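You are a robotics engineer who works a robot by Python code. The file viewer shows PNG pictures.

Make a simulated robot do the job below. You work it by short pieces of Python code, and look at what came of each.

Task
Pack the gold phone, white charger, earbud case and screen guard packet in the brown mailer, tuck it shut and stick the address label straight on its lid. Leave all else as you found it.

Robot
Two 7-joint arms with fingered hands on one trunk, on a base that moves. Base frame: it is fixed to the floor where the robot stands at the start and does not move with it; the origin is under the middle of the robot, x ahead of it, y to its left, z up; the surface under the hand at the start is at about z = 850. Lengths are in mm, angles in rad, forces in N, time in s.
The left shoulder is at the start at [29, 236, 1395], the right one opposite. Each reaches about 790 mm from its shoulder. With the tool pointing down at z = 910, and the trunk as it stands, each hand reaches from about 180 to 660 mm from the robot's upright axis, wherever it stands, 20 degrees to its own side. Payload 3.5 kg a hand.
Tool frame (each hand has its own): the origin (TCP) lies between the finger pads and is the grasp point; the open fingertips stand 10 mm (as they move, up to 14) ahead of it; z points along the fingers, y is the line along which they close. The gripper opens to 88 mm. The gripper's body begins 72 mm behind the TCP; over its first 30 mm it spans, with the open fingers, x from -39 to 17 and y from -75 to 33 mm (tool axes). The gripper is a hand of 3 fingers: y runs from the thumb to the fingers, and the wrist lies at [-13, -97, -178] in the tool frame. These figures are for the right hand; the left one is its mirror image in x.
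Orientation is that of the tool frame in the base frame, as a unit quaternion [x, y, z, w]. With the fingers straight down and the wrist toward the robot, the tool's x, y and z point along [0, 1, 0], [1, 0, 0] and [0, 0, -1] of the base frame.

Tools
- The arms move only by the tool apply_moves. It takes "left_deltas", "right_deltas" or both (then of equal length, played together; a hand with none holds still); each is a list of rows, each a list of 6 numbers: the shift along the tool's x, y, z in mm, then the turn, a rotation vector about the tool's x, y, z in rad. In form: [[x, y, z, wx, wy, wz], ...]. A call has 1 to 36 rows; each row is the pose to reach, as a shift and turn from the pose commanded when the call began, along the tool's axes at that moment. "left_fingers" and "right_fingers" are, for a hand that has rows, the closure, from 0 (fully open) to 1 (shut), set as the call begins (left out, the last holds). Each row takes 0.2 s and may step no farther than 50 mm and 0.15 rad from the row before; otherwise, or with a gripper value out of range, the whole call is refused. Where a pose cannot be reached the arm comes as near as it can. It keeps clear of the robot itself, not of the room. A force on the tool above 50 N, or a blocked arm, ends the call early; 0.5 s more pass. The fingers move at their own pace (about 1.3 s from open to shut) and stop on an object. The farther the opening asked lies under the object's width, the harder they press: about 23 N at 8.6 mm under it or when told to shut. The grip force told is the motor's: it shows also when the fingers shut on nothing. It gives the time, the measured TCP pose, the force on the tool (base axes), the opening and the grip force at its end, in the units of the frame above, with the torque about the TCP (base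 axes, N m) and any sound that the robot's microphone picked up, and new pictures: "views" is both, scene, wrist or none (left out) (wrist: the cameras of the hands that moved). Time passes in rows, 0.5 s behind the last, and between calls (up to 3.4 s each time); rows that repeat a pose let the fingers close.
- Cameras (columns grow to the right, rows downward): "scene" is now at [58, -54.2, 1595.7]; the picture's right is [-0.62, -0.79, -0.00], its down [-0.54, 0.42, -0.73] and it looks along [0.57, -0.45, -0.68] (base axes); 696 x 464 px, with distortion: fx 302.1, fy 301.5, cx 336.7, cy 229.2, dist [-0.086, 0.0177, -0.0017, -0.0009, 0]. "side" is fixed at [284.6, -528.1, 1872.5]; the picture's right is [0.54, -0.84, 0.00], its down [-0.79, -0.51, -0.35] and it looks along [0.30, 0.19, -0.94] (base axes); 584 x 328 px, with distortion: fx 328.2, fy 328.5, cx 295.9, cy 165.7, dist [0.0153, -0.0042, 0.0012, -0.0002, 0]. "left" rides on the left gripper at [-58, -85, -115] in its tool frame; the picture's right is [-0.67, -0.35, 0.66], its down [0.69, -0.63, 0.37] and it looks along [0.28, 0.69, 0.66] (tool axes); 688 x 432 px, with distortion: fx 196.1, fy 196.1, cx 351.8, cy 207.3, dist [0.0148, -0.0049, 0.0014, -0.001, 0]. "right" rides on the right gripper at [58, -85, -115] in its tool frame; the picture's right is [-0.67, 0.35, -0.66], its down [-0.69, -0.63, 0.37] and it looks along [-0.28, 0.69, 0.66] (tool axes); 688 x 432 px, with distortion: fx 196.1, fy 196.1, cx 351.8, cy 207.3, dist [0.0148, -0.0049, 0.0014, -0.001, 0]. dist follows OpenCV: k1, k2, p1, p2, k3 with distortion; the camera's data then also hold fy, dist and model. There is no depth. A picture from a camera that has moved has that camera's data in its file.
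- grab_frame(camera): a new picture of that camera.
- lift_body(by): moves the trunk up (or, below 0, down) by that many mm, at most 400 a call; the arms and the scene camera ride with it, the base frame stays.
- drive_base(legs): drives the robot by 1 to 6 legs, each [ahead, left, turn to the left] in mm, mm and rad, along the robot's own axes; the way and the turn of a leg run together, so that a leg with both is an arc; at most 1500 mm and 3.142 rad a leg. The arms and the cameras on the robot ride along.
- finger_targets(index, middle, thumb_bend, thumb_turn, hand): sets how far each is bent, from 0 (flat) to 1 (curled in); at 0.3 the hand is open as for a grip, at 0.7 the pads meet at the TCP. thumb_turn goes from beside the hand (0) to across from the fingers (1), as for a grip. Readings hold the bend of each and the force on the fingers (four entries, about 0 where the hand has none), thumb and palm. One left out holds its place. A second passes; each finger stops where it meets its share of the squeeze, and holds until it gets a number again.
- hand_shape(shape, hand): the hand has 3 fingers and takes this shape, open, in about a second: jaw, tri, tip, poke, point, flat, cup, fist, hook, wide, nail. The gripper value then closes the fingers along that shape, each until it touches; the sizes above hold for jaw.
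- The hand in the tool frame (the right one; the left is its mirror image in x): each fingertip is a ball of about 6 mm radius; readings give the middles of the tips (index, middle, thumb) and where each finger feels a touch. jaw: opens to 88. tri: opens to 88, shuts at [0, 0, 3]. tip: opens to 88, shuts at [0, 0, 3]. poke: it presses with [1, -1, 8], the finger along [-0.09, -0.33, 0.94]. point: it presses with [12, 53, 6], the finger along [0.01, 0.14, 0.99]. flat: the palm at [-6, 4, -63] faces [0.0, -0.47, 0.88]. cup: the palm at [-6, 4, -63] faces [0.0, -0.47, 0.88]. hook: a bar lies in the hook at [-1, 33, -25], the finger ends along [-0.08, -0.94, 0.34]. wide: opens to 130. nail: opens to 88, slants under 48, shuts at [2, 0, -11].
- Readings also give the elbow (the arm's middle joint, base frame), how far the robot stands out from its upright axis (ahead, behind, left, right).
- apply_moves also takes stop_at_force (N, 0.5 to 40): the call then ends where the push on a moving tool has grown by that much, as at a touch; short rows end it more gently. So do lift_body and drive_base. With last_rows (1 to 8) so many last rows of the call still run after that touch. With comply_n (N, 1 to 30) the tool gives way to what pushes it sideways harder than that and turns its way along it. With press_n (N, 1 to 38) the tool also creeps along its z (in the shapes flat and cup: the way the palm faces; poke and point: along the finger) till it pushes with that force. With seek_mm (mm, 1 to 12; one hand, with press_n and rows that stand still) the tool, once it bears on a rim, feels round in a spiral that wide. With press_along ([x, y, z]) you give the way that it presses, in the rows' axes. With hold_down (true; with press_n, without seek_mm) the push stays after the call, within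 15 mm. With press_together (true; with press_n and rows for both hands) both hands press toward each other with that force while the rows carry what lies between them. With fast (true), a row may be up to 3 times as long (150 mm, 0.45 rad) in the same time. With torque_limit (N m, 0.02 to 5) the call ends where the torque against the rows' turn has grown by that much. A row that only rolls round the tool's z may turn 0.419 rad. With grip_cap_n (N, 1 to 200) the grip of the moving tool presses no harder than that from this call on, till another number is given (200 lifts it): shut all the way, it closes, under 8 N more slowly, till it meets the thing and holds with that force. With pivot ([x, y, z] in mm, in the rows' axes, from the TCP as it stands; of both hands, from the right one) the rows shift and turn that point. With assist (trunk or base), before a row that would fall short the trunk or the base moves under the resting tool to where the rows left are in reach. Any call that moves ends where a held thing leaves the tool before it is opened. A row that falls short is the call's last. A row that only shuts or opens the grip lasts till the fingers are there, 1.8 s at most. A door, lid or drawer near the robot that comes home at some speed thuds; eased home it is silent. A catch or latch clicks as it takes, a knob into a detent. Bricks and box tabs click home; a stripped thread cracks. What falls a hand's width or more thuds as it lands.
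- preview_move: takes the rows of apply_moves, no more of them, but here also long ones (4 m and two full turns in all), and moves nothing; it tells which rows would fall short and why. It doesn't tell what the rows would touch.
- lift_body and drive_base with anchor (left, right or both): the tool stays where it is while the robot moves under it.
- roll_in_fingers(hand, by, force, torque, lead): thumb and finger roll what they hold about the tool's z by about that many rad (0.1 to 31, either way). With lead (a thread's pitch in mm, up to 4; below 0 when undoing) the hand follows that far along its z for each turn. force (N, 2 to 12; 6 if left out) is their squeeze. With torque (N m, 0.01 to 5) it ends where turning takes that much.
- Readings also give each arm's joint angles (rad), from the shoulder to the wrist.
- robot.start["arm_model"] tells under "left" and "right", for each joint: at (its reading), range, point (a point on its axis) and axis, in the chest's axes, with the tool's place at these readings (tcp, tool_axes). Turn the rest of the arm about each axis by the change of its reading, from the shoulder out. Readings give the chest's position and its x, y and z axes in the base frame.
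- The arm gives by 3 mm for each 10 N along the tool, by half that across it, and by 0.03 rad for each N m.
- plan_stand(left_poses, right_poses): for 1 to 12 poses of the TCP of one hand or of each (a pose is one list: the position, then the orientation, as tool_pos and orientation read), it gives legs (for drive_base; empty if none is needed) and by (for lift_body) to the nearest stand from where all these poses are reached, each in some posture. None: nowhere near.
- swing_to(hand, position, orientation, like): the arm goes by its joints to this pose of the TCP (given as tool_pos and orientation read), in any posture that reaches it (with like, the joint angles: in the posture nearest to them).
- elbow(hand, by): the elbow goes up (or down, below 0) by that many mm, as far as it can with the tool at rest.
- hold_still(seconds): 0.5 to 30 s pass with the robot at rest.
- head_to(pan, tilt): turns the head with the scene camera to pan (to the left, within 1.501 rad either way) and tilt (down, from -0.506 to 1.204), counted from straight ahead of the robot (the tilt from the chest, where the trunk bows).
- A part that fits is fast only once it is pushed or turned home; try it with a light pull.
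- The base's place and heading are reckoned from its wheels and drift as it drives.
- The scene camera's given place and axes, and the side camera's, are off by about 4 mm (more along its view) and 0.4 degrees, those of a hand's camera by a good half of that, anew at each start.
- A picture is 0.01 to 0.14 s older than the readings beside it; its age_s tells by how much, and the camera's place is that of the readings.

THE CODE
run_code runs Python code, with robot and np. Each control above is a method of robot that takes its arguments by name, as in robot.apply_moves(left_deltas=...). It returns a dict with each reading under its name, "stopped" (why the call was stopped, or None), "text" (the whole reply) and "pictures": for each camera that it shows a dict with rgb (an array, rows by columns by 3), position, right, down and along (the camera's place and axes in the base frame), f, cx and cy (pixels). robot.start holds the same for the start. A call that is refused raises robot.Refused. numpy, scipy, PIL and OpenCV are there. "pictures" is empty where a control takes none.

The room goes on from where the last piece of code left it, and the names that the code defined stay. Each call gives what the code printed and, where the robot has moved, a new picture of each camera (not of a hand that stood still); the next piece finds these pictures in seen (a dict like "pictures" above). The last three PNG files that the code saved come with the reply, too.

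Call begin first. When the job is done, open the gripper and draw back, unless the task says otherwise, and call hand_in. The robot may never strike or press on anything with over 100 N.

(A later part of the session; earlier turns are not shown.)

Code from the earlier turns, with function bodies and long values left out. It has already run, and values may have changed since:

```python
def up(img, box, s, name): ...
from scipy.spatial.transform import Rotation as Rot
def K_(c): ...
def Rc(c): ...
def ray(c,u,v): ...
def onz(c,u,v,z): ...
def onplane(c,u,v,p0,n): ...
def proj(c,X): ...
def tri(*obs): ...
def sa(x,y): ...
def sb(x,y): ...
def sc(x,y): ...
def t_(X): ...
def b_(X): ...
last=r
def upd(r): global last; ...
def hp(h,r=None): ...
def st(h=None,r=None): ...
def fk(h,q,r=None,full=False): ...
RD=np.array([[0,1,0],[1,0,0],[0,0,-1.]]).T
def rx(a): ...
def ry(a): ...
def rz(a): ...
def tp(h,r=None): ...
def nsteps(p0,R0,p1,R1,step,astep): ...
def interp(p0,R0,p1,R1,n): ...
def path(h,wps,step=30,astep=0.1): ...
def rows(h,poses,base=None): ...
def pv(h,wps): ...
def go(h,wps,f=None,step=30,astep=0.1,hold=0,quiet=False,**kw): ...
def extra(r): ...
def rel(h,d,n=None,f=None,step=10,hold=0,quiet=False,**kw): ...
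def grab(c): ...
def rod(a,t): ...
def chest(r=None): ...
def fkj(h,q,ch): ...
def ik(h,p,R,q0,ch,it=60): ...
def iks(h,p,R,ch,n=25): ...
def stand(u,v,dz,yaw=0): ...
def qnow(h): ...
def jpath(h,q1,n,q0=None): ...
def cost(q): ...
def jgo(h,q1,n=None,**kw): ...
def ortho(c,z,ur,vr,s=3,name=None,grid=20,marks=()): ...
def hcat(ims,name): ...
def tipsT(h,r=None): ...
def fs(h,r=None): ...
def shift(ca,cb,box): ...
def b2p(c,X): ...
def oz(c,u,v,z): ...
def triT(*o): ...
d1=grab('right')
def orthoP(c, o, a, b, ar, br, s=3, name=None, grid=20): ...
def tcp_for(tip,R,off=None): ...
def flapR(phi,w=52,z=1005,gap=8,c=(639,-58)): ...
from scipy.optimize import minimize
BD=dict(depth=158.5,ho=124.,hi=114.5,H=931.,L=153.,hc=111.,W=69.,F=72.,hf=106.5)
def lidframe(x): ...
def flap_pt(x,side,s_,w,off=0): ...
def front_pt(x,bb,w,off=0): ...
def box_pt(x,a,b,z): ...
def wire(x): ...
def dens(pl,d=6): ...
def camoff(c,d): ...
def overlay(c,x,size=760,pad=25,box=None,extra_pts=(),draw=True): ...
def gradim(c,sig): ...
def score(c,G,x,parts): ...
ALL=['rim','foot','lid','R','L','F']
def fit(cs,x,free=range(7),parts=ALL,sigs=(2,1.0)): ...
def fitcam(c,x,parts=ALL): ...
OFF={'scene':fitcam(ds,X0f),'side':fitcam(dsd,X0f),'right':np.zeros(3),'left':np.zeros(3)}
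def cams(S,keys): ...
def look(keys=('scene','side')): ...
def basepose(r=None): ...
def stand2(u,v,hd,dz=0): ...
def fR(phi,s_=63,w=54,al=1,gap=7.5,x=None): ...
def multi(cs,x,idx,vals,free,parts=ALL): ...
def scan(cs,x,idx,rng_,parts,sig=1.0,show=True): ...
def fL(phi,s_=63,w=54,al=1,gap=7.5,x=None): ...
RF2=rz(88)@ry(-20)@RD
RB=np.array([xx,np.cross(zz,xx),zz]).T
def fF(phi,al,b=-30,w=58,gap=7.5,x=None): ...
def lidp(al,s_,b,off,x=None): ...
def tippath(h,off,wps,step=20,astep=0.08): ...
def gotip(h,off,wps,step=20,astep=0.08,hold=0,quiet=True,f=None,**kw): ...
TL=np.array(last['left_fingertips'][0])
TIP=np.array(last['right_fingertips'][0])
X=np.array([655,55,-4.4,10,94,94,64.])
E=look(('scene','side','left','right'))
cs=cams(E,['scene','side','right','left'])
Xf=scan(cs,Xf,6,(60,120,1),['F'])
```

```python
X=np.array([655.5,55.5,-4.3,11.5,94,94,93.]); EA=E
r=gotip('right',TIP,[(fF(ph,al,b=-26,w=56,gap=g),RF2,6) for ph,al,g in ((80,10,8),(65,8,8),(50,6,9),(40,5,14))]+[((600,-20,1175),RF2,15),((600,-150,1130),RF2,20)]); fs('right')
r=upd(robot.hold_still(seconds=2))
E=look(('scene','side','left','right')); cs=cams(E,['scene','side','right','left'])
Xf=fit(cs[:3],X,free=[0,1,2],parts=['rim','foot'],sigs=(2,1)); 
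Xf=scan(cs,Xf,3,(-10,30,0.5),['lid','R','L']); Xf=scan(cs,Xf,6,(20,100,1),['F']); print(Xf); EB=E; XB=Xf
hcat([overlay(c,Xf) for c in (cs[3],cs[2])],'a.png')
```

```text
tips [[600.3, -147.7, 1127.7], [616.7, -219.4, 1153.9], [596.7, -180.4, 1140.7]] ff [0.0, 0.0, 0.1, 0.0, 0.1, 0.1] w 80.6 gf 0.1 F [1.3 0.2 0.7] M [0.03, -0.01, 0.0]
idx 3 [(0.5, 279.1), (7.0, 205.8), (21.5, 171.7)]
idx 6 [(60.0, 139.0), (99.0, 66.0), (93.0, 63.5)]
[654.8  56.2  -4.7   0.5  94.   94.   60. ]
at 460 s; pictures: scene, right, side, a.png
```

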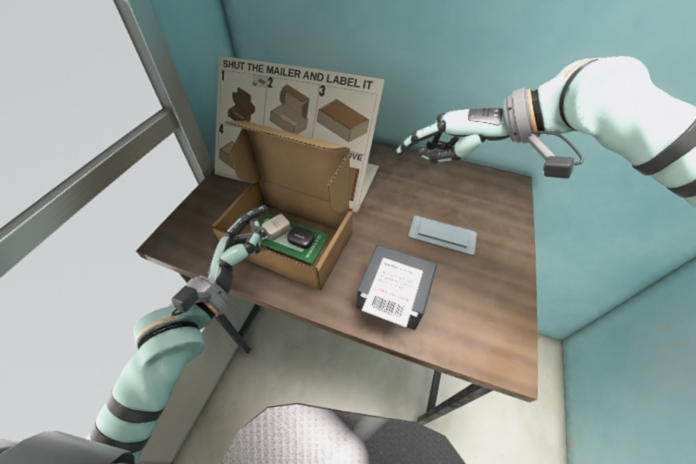

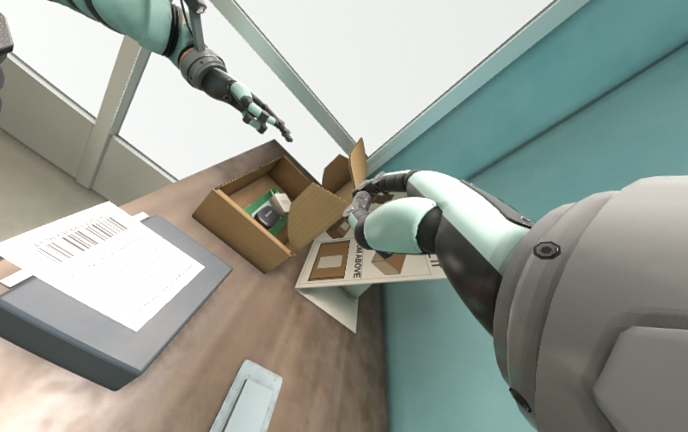

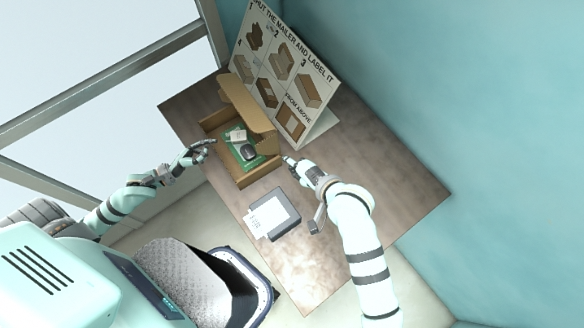

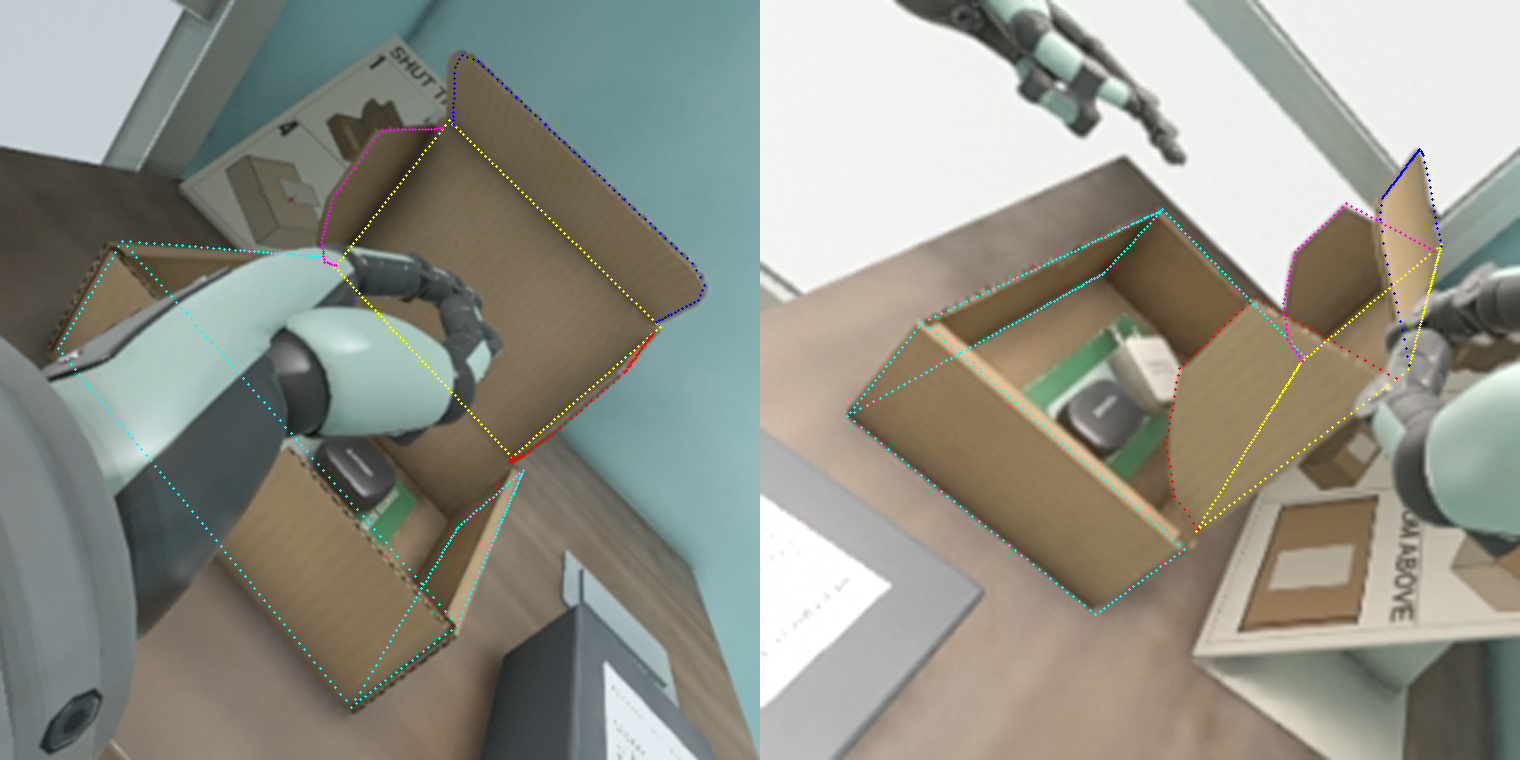

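```python
BD['hz']=932.
def lidframe(x):
    hu,hv,yaw,al=x[:4]; Rb=rz(yaw); o=np.array([hu,hv,BD['hz']]); a=np.radians(al)
    return o,Rb@np.array([-np.sin(a),0,np.cos(a)]),Rb@np.array([-np.cos(a),0,-np.sin(a)]),Rb@np.array([0,1.,0])
data=[([d1],np.array([640,53.5,0,.4,0,0,0.])),([EA['right']],np.array([655.7,56,-4.3,11.5,94,94,93.])),([EB['right'],EB['left']],XB.copy()),([EA['left']],np.array([655.7,56,-4.3,11.5,94,94,93.]))]
GG=[[gradim(c,0.9) for c in cs_] for cs_,x in data]
keys=['depth','ho','H','hz','L','F']
for it in range(2):
    data=[(cs_,fit(cs_,x,free=[0,1,2,3,6],sigs=(1.0,))) for cs_,x in data]
    b0=np.array([BD[k] for k in keys])
    def f(z):
        for k,v in zip(keys,b0+z): BD[k]=v
        return -sum(score(c,G,x,ALL) for (cs_,x),Gs in zip(data,GG) for c,G in zip(cs_,Gs))
    s=minimize(f,np.zeros(6),method='Nelder-Mead',options=dict(initial_simplex=np.vstack([np.zeros(6),np.eye(6)*2]),xatol=.1,fatol=.1,maxfev=300)); f(s.x)
    print({k:round(BD[k],1) for k in keys},[np.round(x,1).tolist() for _,x in data])
X=np.array([655,56,-4.5,0.5,94,94,60.])
RK=rz(91)@ry(-20)@RD
print(pv('right',[(tcp_for((690,-120,1000),RK),RK),(tcp_for((685,35,930),RK),RK),(tcp_for(box_pt(X,8,-20,912),RK),RK)]))
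RS=rz(-4.5)@ry(-15)@RD; TH=np.array([0,-41,2.])
print(pv('left',[((480,60,1120),rz(-20)@ry(-30)@RD),(tcp_for(fF(60,0.5,b=-10,w=60,gap=25),RS,TH),RS)]+[(tcp_for(fF(ph,al,b=-10,w=55),RS,TH),RS) for al,ph in ((15,82),(45,88),(66,103))]))
```

```text
{'depth': np.float64(162.4), 'ho': np.float64(125.0), 'H': np.float64(930.7), 'hz': np.float64(932.2), 'L': np.float64(154.4), 'F': np.float64(73.4)} [[642.2, 54.2, -0.2, 0.8, 0.0, 0.0, -2.4], [655.9, 56.1, -4.3, 11.4, 94.0, 94.0, 93.3], [656.3, 55.4, -4.4, 1.6, 94.0, 94.0, 58.2], [652.0, 56.5, -4.1, 13.5, 94.0, 94.0, 89.6]]
{'depth': np.float64(162.4), 'ho': np.float64(125.0), 'H': np.float64(930.6), 'hz': np.float64(932.3), 'L': np.float64(154.5), 'F': np.float64(74.6)} [[642.2, 54.2, -0.2, 0.9, 0.0, 0.0, -3.4], [655.9, 56.1, -4.3, 11.4, 94.0, 94.0, 93.5], [656.3, 55.4, -4.4, 1.6, 94.0, 94.0, 58.4], [652.1, 56.6, -4.1, 13.5, 94.0, 94.0, 89.6]]
every row is in reach
right fingertips at the last pose, as now bent (base frame): [[637.0, -188.0, 913.0], [632.0, -262.0, 938.0], [623.0, -218.0, 925.0]]
every row is in reach
left fingertips at the last pose, as now bent (base frame): [[564.0, -158.0, 968.0], [509.0, -113.0, 1000.0], [534.0, -149.0, 983.0]]
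at 460 s; pictures: scene, side
```

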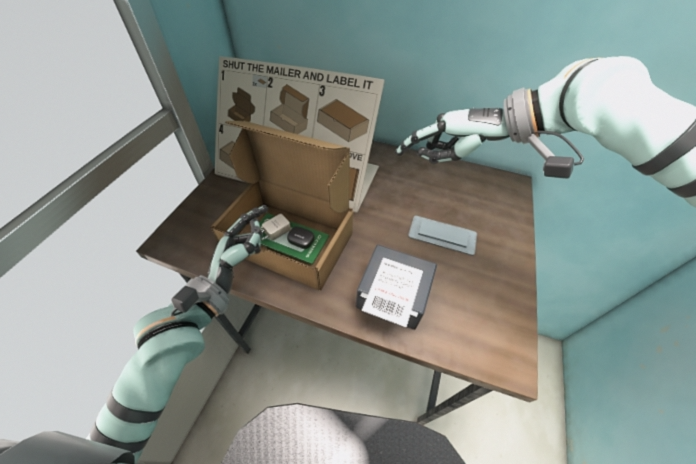

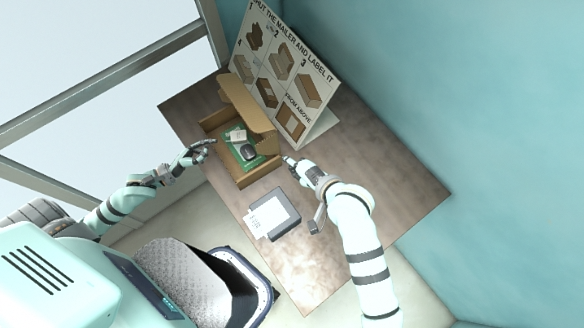

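```python
BD['F']=73.5
r=go('left',[((460,40,1090),rz(-35)@rx(-45)@ry(-35)@RD),((490,55,1185),RS)],step=20,astep=0.09)
r=upd(robot.hand_shape(shape='jaw',hand='left'))
r=upd(robot.apply_moves(left_deltas=[[0]*6]*4,left_fingers=0.2)); print(r['left_fingertips']); TH=np.array(r['left_fingertips'][2])
X=np.array([655,56,-4.4,1.2,94,94,59.])
r=gotip('left',TH,[(fF(59,1.2,b=-10,w=60,gap=35),RS,15)],quiet=False); fs('left')
E=look(('scene','side','left','right')); cs=cams(E,['scene','side','right','left'])
hcat([overlay(c,X) for c in (cs[3],cs[2])],'a.png')
```

```text
left T [ 489.8   54.1 1186.1] y [0.964, -0.077, 0.255] z [0.254, -0.017, -0.967] F [-0.3 -0.4  0.3] w 80.8 gf 0.1 elb [ 193.6  301.5 1251.1] q [1.176, 1.484, -0.518, 2.391, 1.721, -1.545, 1.442]
  >> left joints allow a turn about the tool's z of: [1.745, -1.047]
  >> stops so far: 1
[[-4.2, 41.1, 3.3], [9.1, 40.7, 3.2], [-0.1, -41.8, 2.7]]
left T [ 656.6   44.4 1161.9] y [0.964, -0.077, 0.256] z [0.256, -0.019, -0.967] F [ 0.2 -0.   0.5] w 70.9 gf 0.1 elb [ 314.9  241.1 1198.8] q [1.3, 1.004, -0.712, 1.808, 1.442, -1.527, 1.168]
  >> left joints allow a turn about the tool's z of: [2.094, -1.396]
  >> stops so far: 1
  tips [[696.8, 37.1, 1169.2], [697.4, 50.3, 1169.3], [617.0, 47.5, 1148.6]] ff [0.0, 0.0, 0.0, 0.0, 0.1, 0.0] w 70.9 gf 0.1 F [ 0.2 -0.   0.5] M [0.03, 0.03, 0.0]
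at 471 s; pictures: scene, left, side, a.png
```

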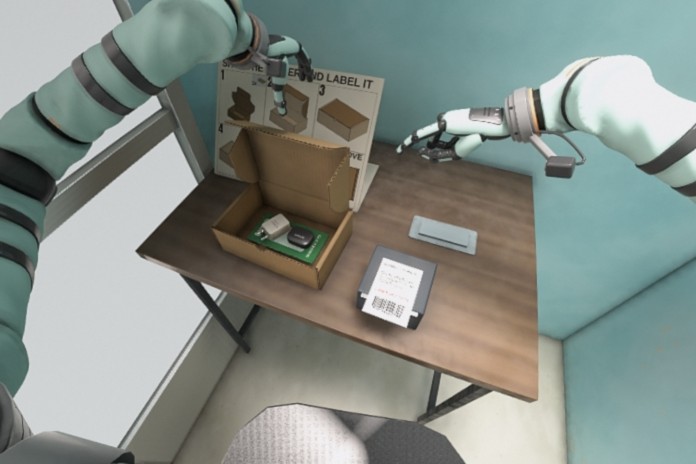

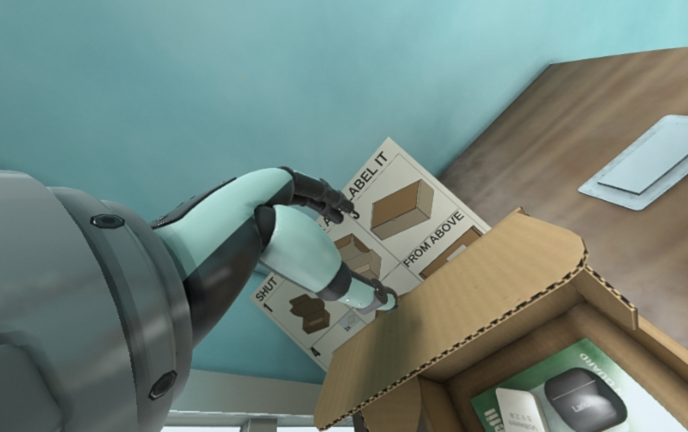

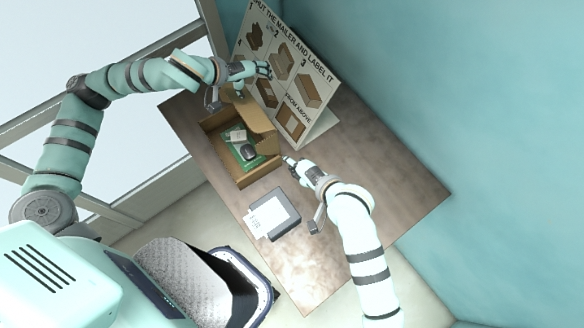

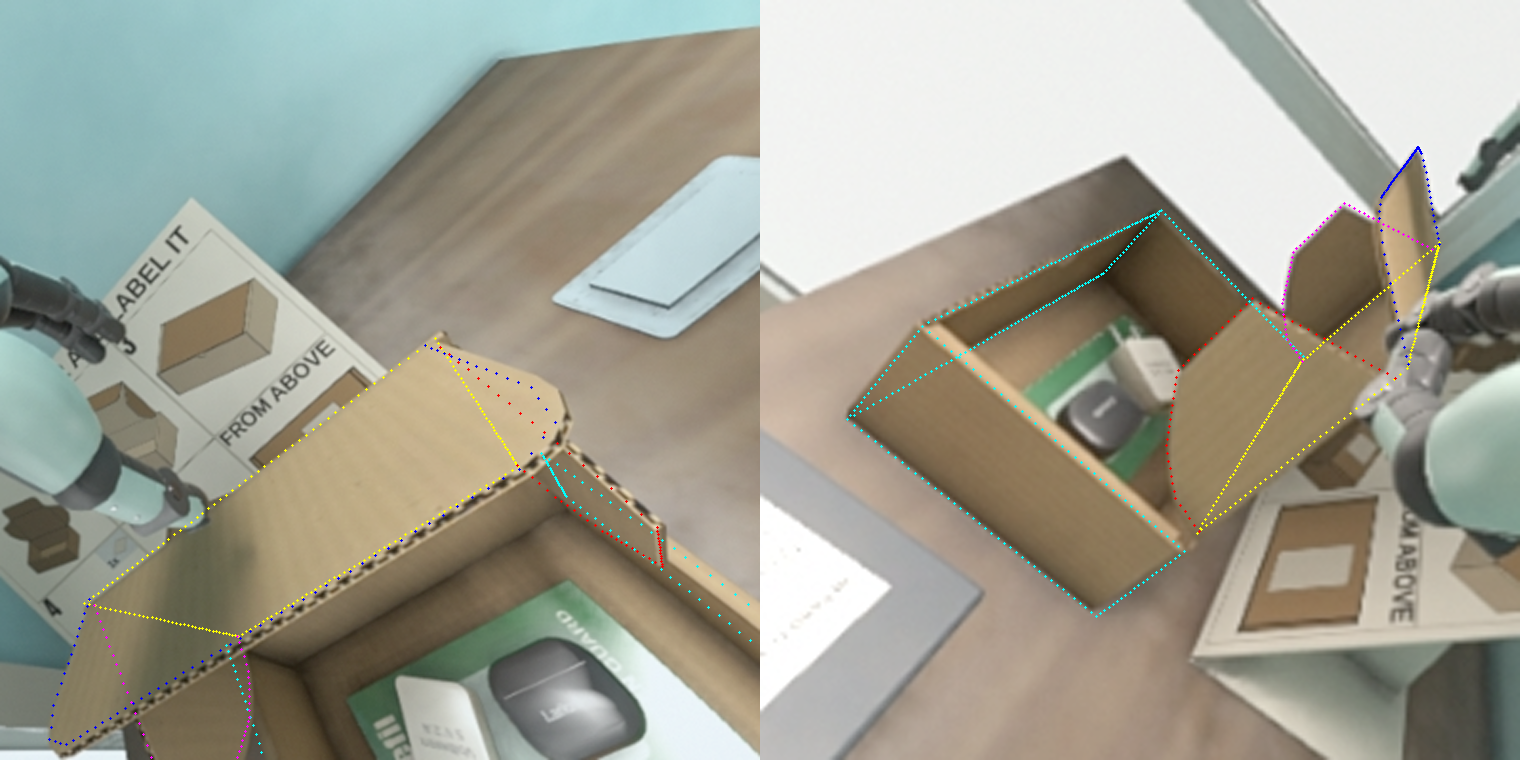

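```python
def wroll(al,ph): return 60-6*np.radians(al+ph-60)
def steer(seq,step=4,hold=1):
    for al,ph in seq:
        r=gotip('left',TH,[(fF(ph,al,b=-10,w=wroll(al,ph)),RS,step)],hold=hold); print(al,ph,end=' '); fs('left')
        if r['stopped'] or max(r['left_finger forces'])>8: return False
    return True
def state(X,alr,phr,keys=('scene','side','right','left'),show=('left','right'),box=True):
    global E
    E=look(('scene','side','left','right')); cs=cams(E,keys)
    Xf=fit(cams(E,['scene','side','right']),X,free=[0,1,2],parts=['rim','foot'],sigs=(2,1)) if box else np.array(X,float)
    Xf=scan(cs,Xf,3,alr,['lid','R','L']); Xf=scan(cs,Xf,6,phr,['F']); print(Xf)
    hcat([overlay(c,Xf) for c in cams(E,show)],'a.png'); return Xf
r=gotip('left',TH,[(fF(59,1.2,b=-10,w=60,gap=10),RS,6)])
steer([(3,66),(8,76),(15,81),(24,83),(35,85)])
Xf=state(X,(15,50,0.5),(60,110,1))
```

```text
3 66   tips [[673.8, 40.4, 1134.1], [674.4, 53.7, 1134.1], [594.2, 50.7, 1113.1]] ff [0.0, 0.0, 0.1, 0.1, 0.9, 0.0] w 70.7 gf 0.0 F [-0.1 -0.1  1.4] M [-0.0, 0.04, -0.02]
8 76   tips [[655.9, 41.0, 1120.6], [656.6, 54.3, 1120.6], [576.1, 50.7, 1100.4]] ff [0.1, 0.0, 0.1, 0.0, 1.4, 0.0] w 68.0 gf 0.0 F [ 0.3 -0.3  2. ] M [-0.05, 0.07, 0.02]
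15 81   tips [[639.1, 44.5, 1105.5], [639.7, 57.8, 1105.5], [559.3, 54.2, 1085.3]] ff [0.0, 0.1, 0.0, 0.0, 2.2, 0.0] w 69.3 gf 0.1 F [ 0.2 -1.1  1.9] M [-0.0, 0.09, 0.04]
24 83   tips [[616.0, 44.1, 1083.9], [616.7, 57.3, 1083.9], [536.1, 54.1, 1064.3]] ff [0.0, 0.0, 0.1, 0.0, 2.0, 0.0] w 69.7 gf 0.1 F [-0.3  0.9  2.1] M [0.03, 0.12, -0.01]
35 85   tips [[595.6, 45.6, 1059.8], [596.2, 58.9, 1059.8], [515.5, 55.8, 1038.9]] ff [0.1, 0.0, 0.0, 0.0, 2.2, 0.0] w 72.2 gf 0.1 F [-1.5  1.   1.9] M [-0.04, 0.07, 0.01]
idx 3 [(34.5, 313.0), (30.0, 256.0), (26.0, 243.8)]
idx 6 [(82.0, 122.7), (109.0, 56.1)]
[654.5  57.6  -3.6  34.5  94.   94.   82. ]
at 482 s; pictures: scene, left, side, a.png
```

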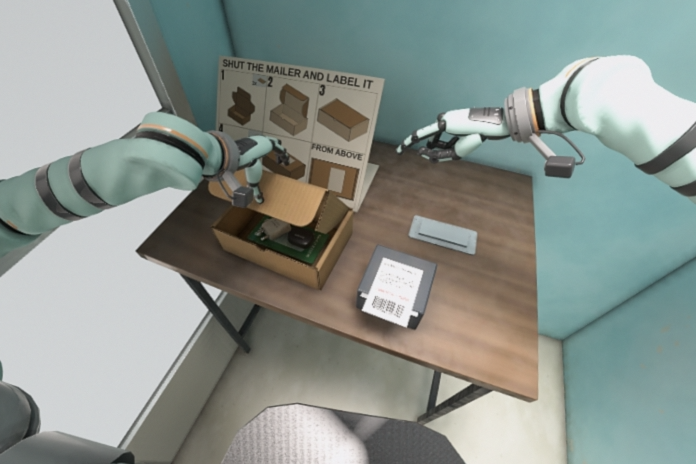

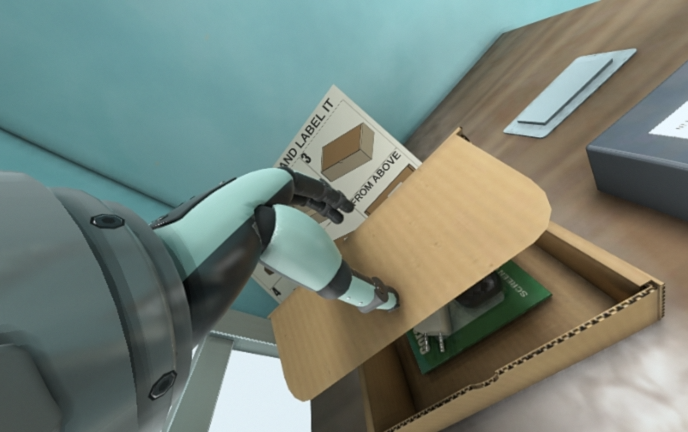

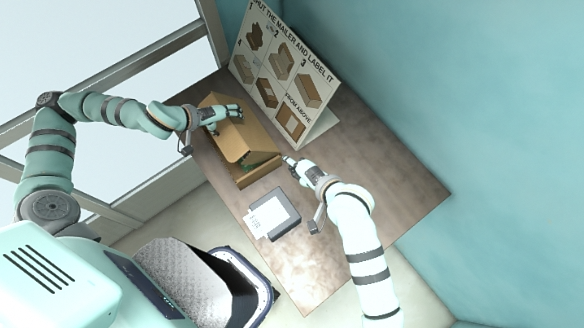

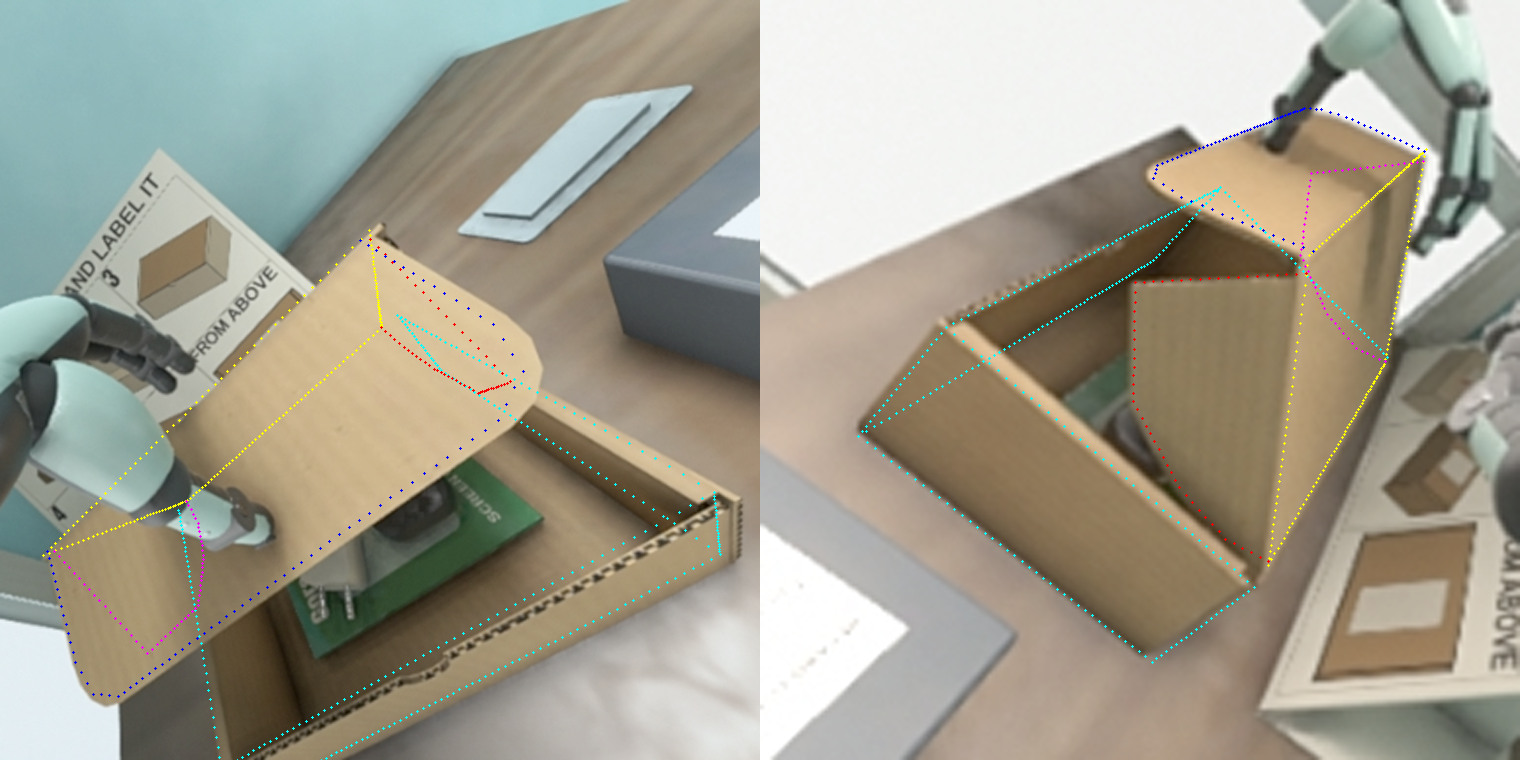

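```python
X=np.array([655,56,-4.4,35,94,94,83.]); TIP=np.array(last['right_fingertips'][0])
r=gotip('right',TIP,[((670,-130,1020),RK),((680,-60,960),RK,15),((680,34,925),RK,12),(box_pt(X,9,-20,912),RK,3)],quiet=False); fs('right'); fs('left'); st('left')
steer([(44,88),(51,93)])
Xf=state(X,(35,60,0.5),(70,115,1),box=False,keys=('scene','side','left'))
up(E['side']['rgb'],(180,70,320,210),6,'b.png')
```

```text
right T [674.3 -14.6 894.4] y [-0.018, 0.94, 0.341] z [-0.008, 0.341, -0.94] F [-0.1  0.6 -0.5] w 80.6 gf 0.0 elb [ 485.  -362.9 1083.5] q [1.218, 0.182, -0.892, 0.684, 2.115, -0.958, -0.899]
  >> right joints allow a turn about the tool's z of: [0.349, -0.175]
  >> stops so far: 1
  tips [[661.9, 34.7, 912.4], [682.5, -36.2, 937.8], [660.3, 1.8, 925.0]] ff [0.0, 0.1, 0.0, 0.1, 0.2, 0.0] w 80.6 gf 0.0 F [-0.1  0.6 -0.5] M [0.01, -0.05, -0.01]
  tips [[594.8, 46.2, 1059.6], [595.5, 59.5, 1059.6], [514.7, 56.4, 1038.7]] ff [0.0, 0.1, 0.0, 0.0, 2.2, 0.0] w 70.6 gf 0.0 F [-0.6 -1.1  1.9] M [-0.02, 0.09, 0.02]
left T [ 554.8   53.6 1052. ] y [0.962, -0.076, 0.262] z [0.261, -0.021, -0.965] F [-0.6 -1.1  1.9] w 70.6 gf 0.0 elb [ 229.7  291.3 1151.3] q [0.897, 1.208, -0.681, 2.264, 1.166, -1.393, 1.358]
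44 88   tips [[583.0, 48.6, 1033.8], [583.5, 61.9, 1033.8], [502.7, 58.0, 1013.3]] ff [0.0, 0.1, 0.1, 0.0, 2.8, 0.0] w 71.0 gf 0.0 F [-1.4  0.3  2.4] M [0.0, 0.14, -0.01]
51 93   tips [[579.7, 47.3, 1014.2], [580.5, 60.6, 1014.2], [499.7, 58.2, 993.5]] ff [0.1, 0.1, 0.0, 0.1, 2.9, 0.0] w 71.0 gf 0.1 F [-2.6  0.5  1.7] M [-0.01, 0.09, -0.01]
idx 3 [(50.0, 219.8), (41.5, 213.2), (44.5, 205.9)]
idx 6 [(82.0, 93.4), (106.0, 40.5), (114.0, 38.2)]
[655.   56.   -4.4  50.   94.   94.   82. ]
at 493 s; pictures: scene, right, left, side, a.png, b.png
```

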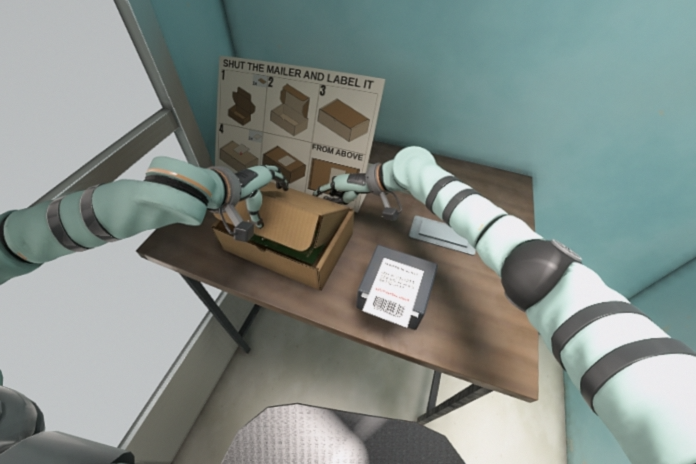

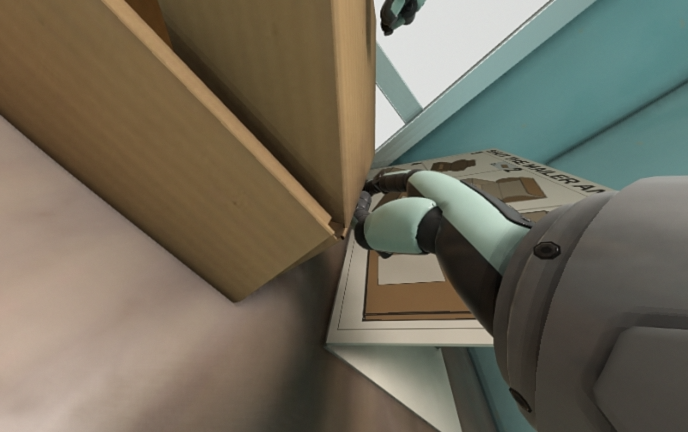

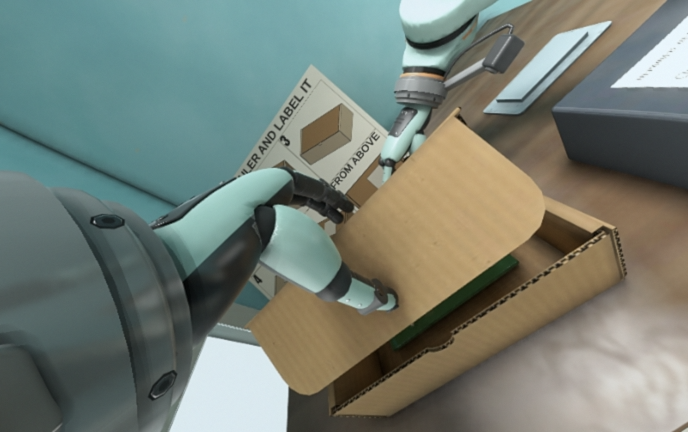

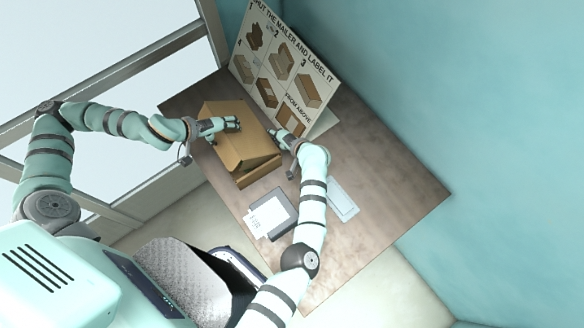

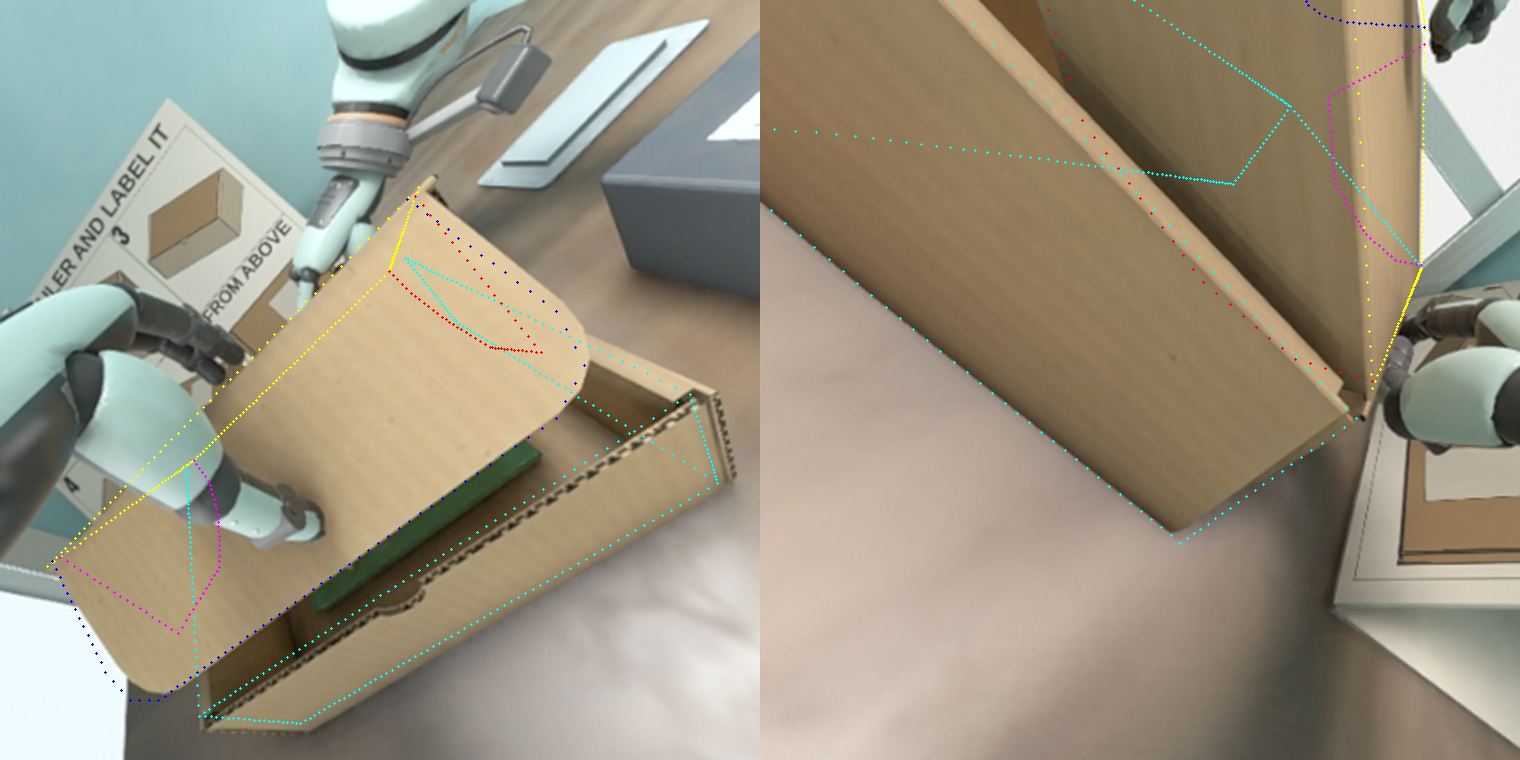

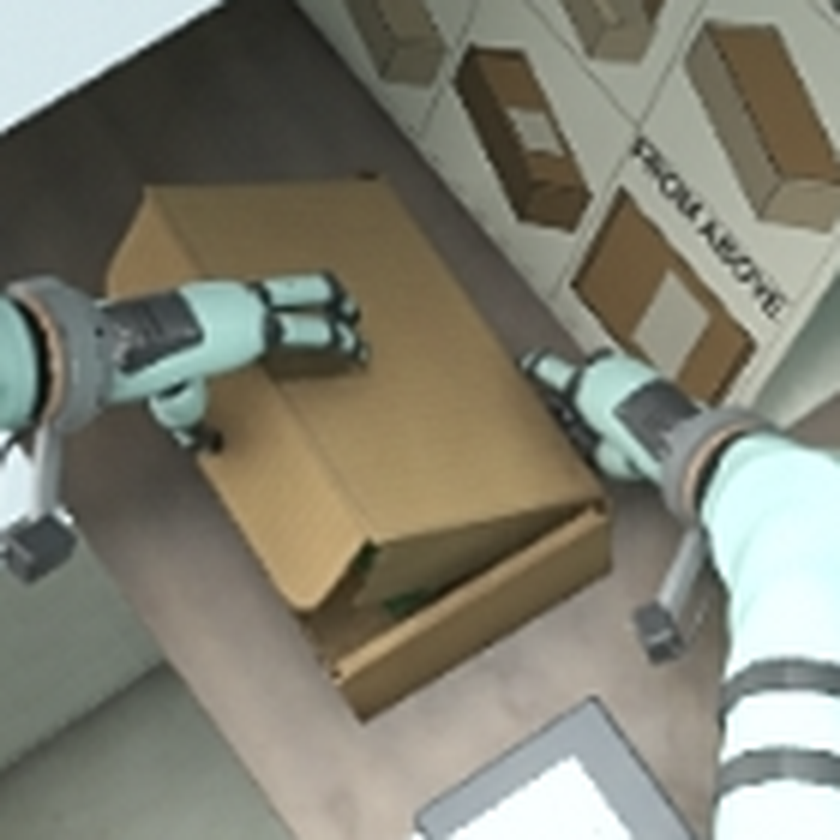

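```python
def camfix(c,d):
    c=dict(c); R=Rc(c); c['position']=np.array(c['position'])+R.T@d[:3]; R2=Rot.from_rotvec(np.radians(d[3:])).as_matrix()@R
    c['right'],c['down'],c['along']=R2; return c
def vis_score(c,G,x):
    # front wall only plus right wall top
    D,ho,H=BD['depth'],BD['ho'],BD['H']; pl=[box_pt(x,*p) for p in [(-D+60,-ho,H),(-D,-ho,H),(-D,ho,H),(-D,ho,850),(-D,-ho,850),(-D,-ho,H)]]
    global wire; w0=wire; wire=lambda x:{'a':pl}
    try: return score(c,G,x,['a'])
    finally: wire=w0
cal=[(E['left'],X,None),(EA['left'],np.array([655.9,56.1,-4.3,11.4,94,94,93.5]),ALL),(EB['left'],np.array([656,55.6,-4.4,1.2,94,94,59]),ALL)]
d=np.zeros(6)
for sig in (3,2,1.):
    GG=[[g*sig for g in gradim(c,sig)] for c,_,_ in cal]
    def f(z):
        dd=d+z*[1,1,1,.15,.15,.15]
        return -sum((vis_score(camfix(c,dd),G,x)*2 if p is None else score(camfix(c,dd),G,x,p)) for (c,x,p),G in zip(cal,GG))+0.15*(dd[:3]**2).sum()+10*(dd[3:]**2).sum()
    s=minimize(f,np.zeros(6),method='Nelder-Mead',options=dict(initial_simplex=np.vstack([np.zeros(6),np.eye(6)*sig*1.3]),xatol=.1,fatol=.1,maxfev=400)); d=d+s.x*[1,1,1,.15,.15,.15]
LFIX=d; print(np.round(d,2).tolist())
def cams(S,keys): return [camfix(S[k],LFIX) if k=='left' else camoff(S[k],OFF[k]) for k in keys]
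cs=cams(E,['scene','side','left'])
def grid2(cs,x,als,phs,sig=1.0):
    Gs=[[g*sig for g in gradim(c,sig)] for c in cs]; res=[]
    for al in als:
        for ph in phs:
            y=np.array(x,float); y[3]=al; y[6]=ph; res.append((sum(score(c,G,y,['F'])+0.5*score(c,G,y,['lid']) for c,G in zip(cs,Gs)),al,ph))
    res.sort(reverse=True); print([tuple(np.round(t,1).tolist()) for t in res[:4]]); y=np.array(x,float); y[3],y[6]=res[0][1:]; return y
Xf=grid2(cs,X,np.arange(44,57,.5),np.arange(78,102,1.))
hcat([overlay(cs[2],Xf),overlay(cs[0],Xf)],'a.png')
```

```text
[1.99, -2.84, 6.11, 0.49, 0.21, -0.52]
[(168.1, 50.5, 92.0), (167.0, 50.0, 90.0), (166.0, 50.0, 89.0), (165.5, 50.5, 91.0)]
at 493 s; pictures: a.png
```

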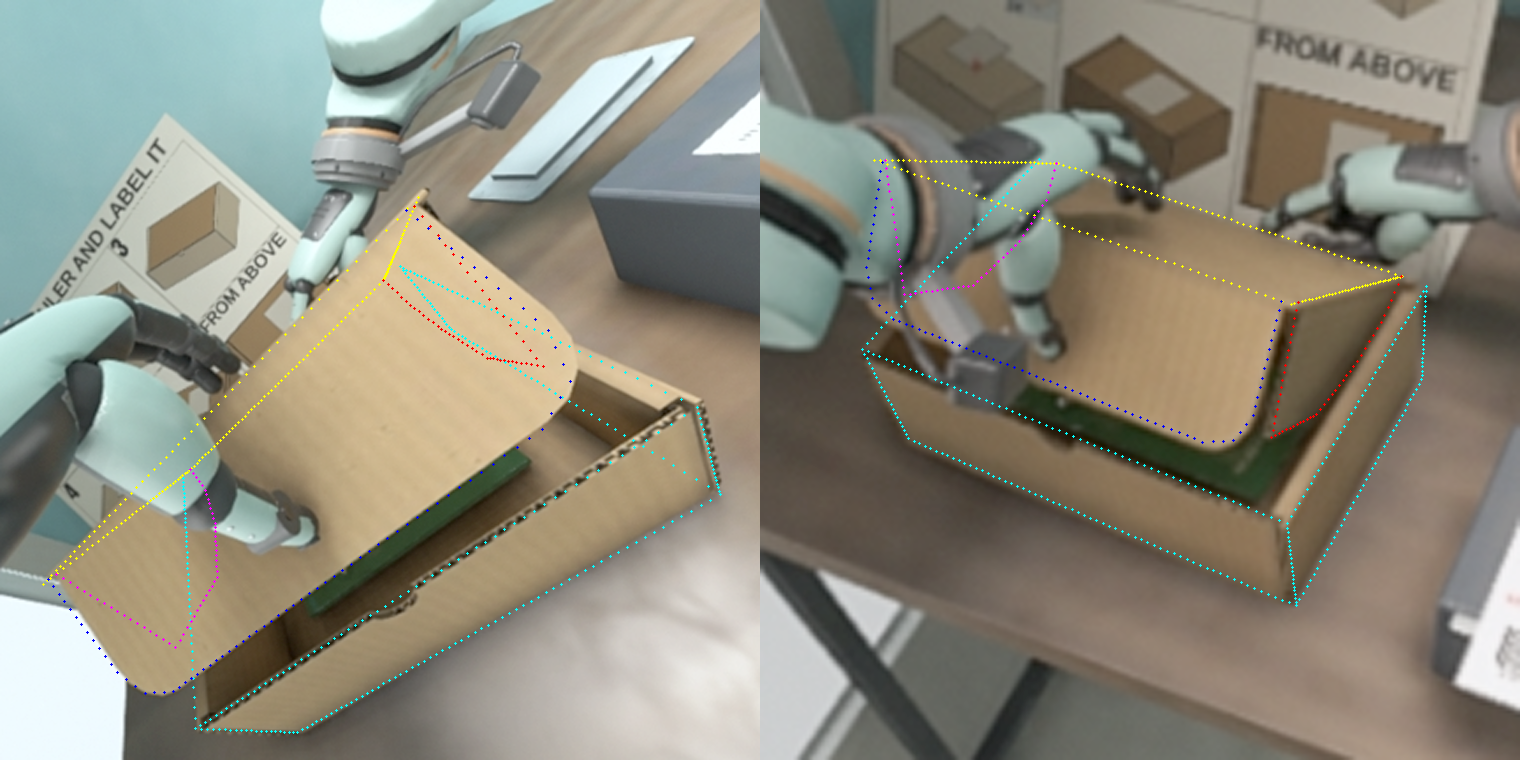

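```python
steer([(55,99),(58,103),(60,104.5)],step=3); fs('right')
E=look(('scene','side','left','right')); cs=cams(E,['scene','side','left'])
Xf=grid2(cs,X,np.arange(54,66,.5),np.arange(90,112,1.))
def tipinfo(x):
    p=front_pt(x,0,BD['F'],1.5); q=rz(-x[2])@(p-[x[0],x[1],0]); print('tip a',round(q[0],1),'(wall inner',-BD['depth']+3,') above rim',round(q[2]-BD['H'],1))
tipinfo(Xf)
hcat([overlay(cs[2],Xf),overlay(cs[0],Xf)],'a.png'); up(E['left']['rgb'],(280,150,660,432),4,'b.png')
```

```text
55 99   tips [[577.6, 46.7, 999.5], [578.3, 60.0, 999.4], [497.4, 57.4, 979.7]] ff [0.1, 0.0, 0.0, 0.0, 3.3, 0.0] w 69.9 gf 0.0 F [-2.5  0.1  1.5] M [0.03, 0.1, -0.02]
58 103   tips [[581.1, 48.8, 990.3], [581.6, 62.1, 990.3], [501.3, 58.6, 969.1]] ff [0.0, 0.0, 0.0, 0.0, 3.2, 0.1] w 71.6 gf 0.1 F [-2.6  0.1  1.5] M [-0.03, 0.08, -0.01]
60 104.5   tips [[581.0, 46.5, 986.8], [581.6, 59.8, 986.9], [502.2, 57.2, 966.7]] ff [0.1, 0.1, 0.1, 0.0, 3.1, 0.0] w 69.0 gf 0.1 F [-3.2  0.7  1.9] M [-0.03, 0.08, -0.03]
  tips [[662.1, 34.6, 912.4], [682.7, -36.3, 937.7], [659.0, 1.4, 925.2]] ff [0.1, 0.1, 0.1, 0.0, 0.9, 0.0] w 80.6 gf 0.1 F [1.8 0.6 0.6] M [-0.02, 0.06, -0.01]
[(181.2, 58.5, 102.0), (180.4, 58.0, 101.0), (176.9, 58.0, 102.0), (175.3, 59.0, 103.0)]
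tip a -157.6 (wall inner -159.35295400153578 ) above rim 13.6
at 497 s; pictures: scene, left, side, a.png, b.png
```

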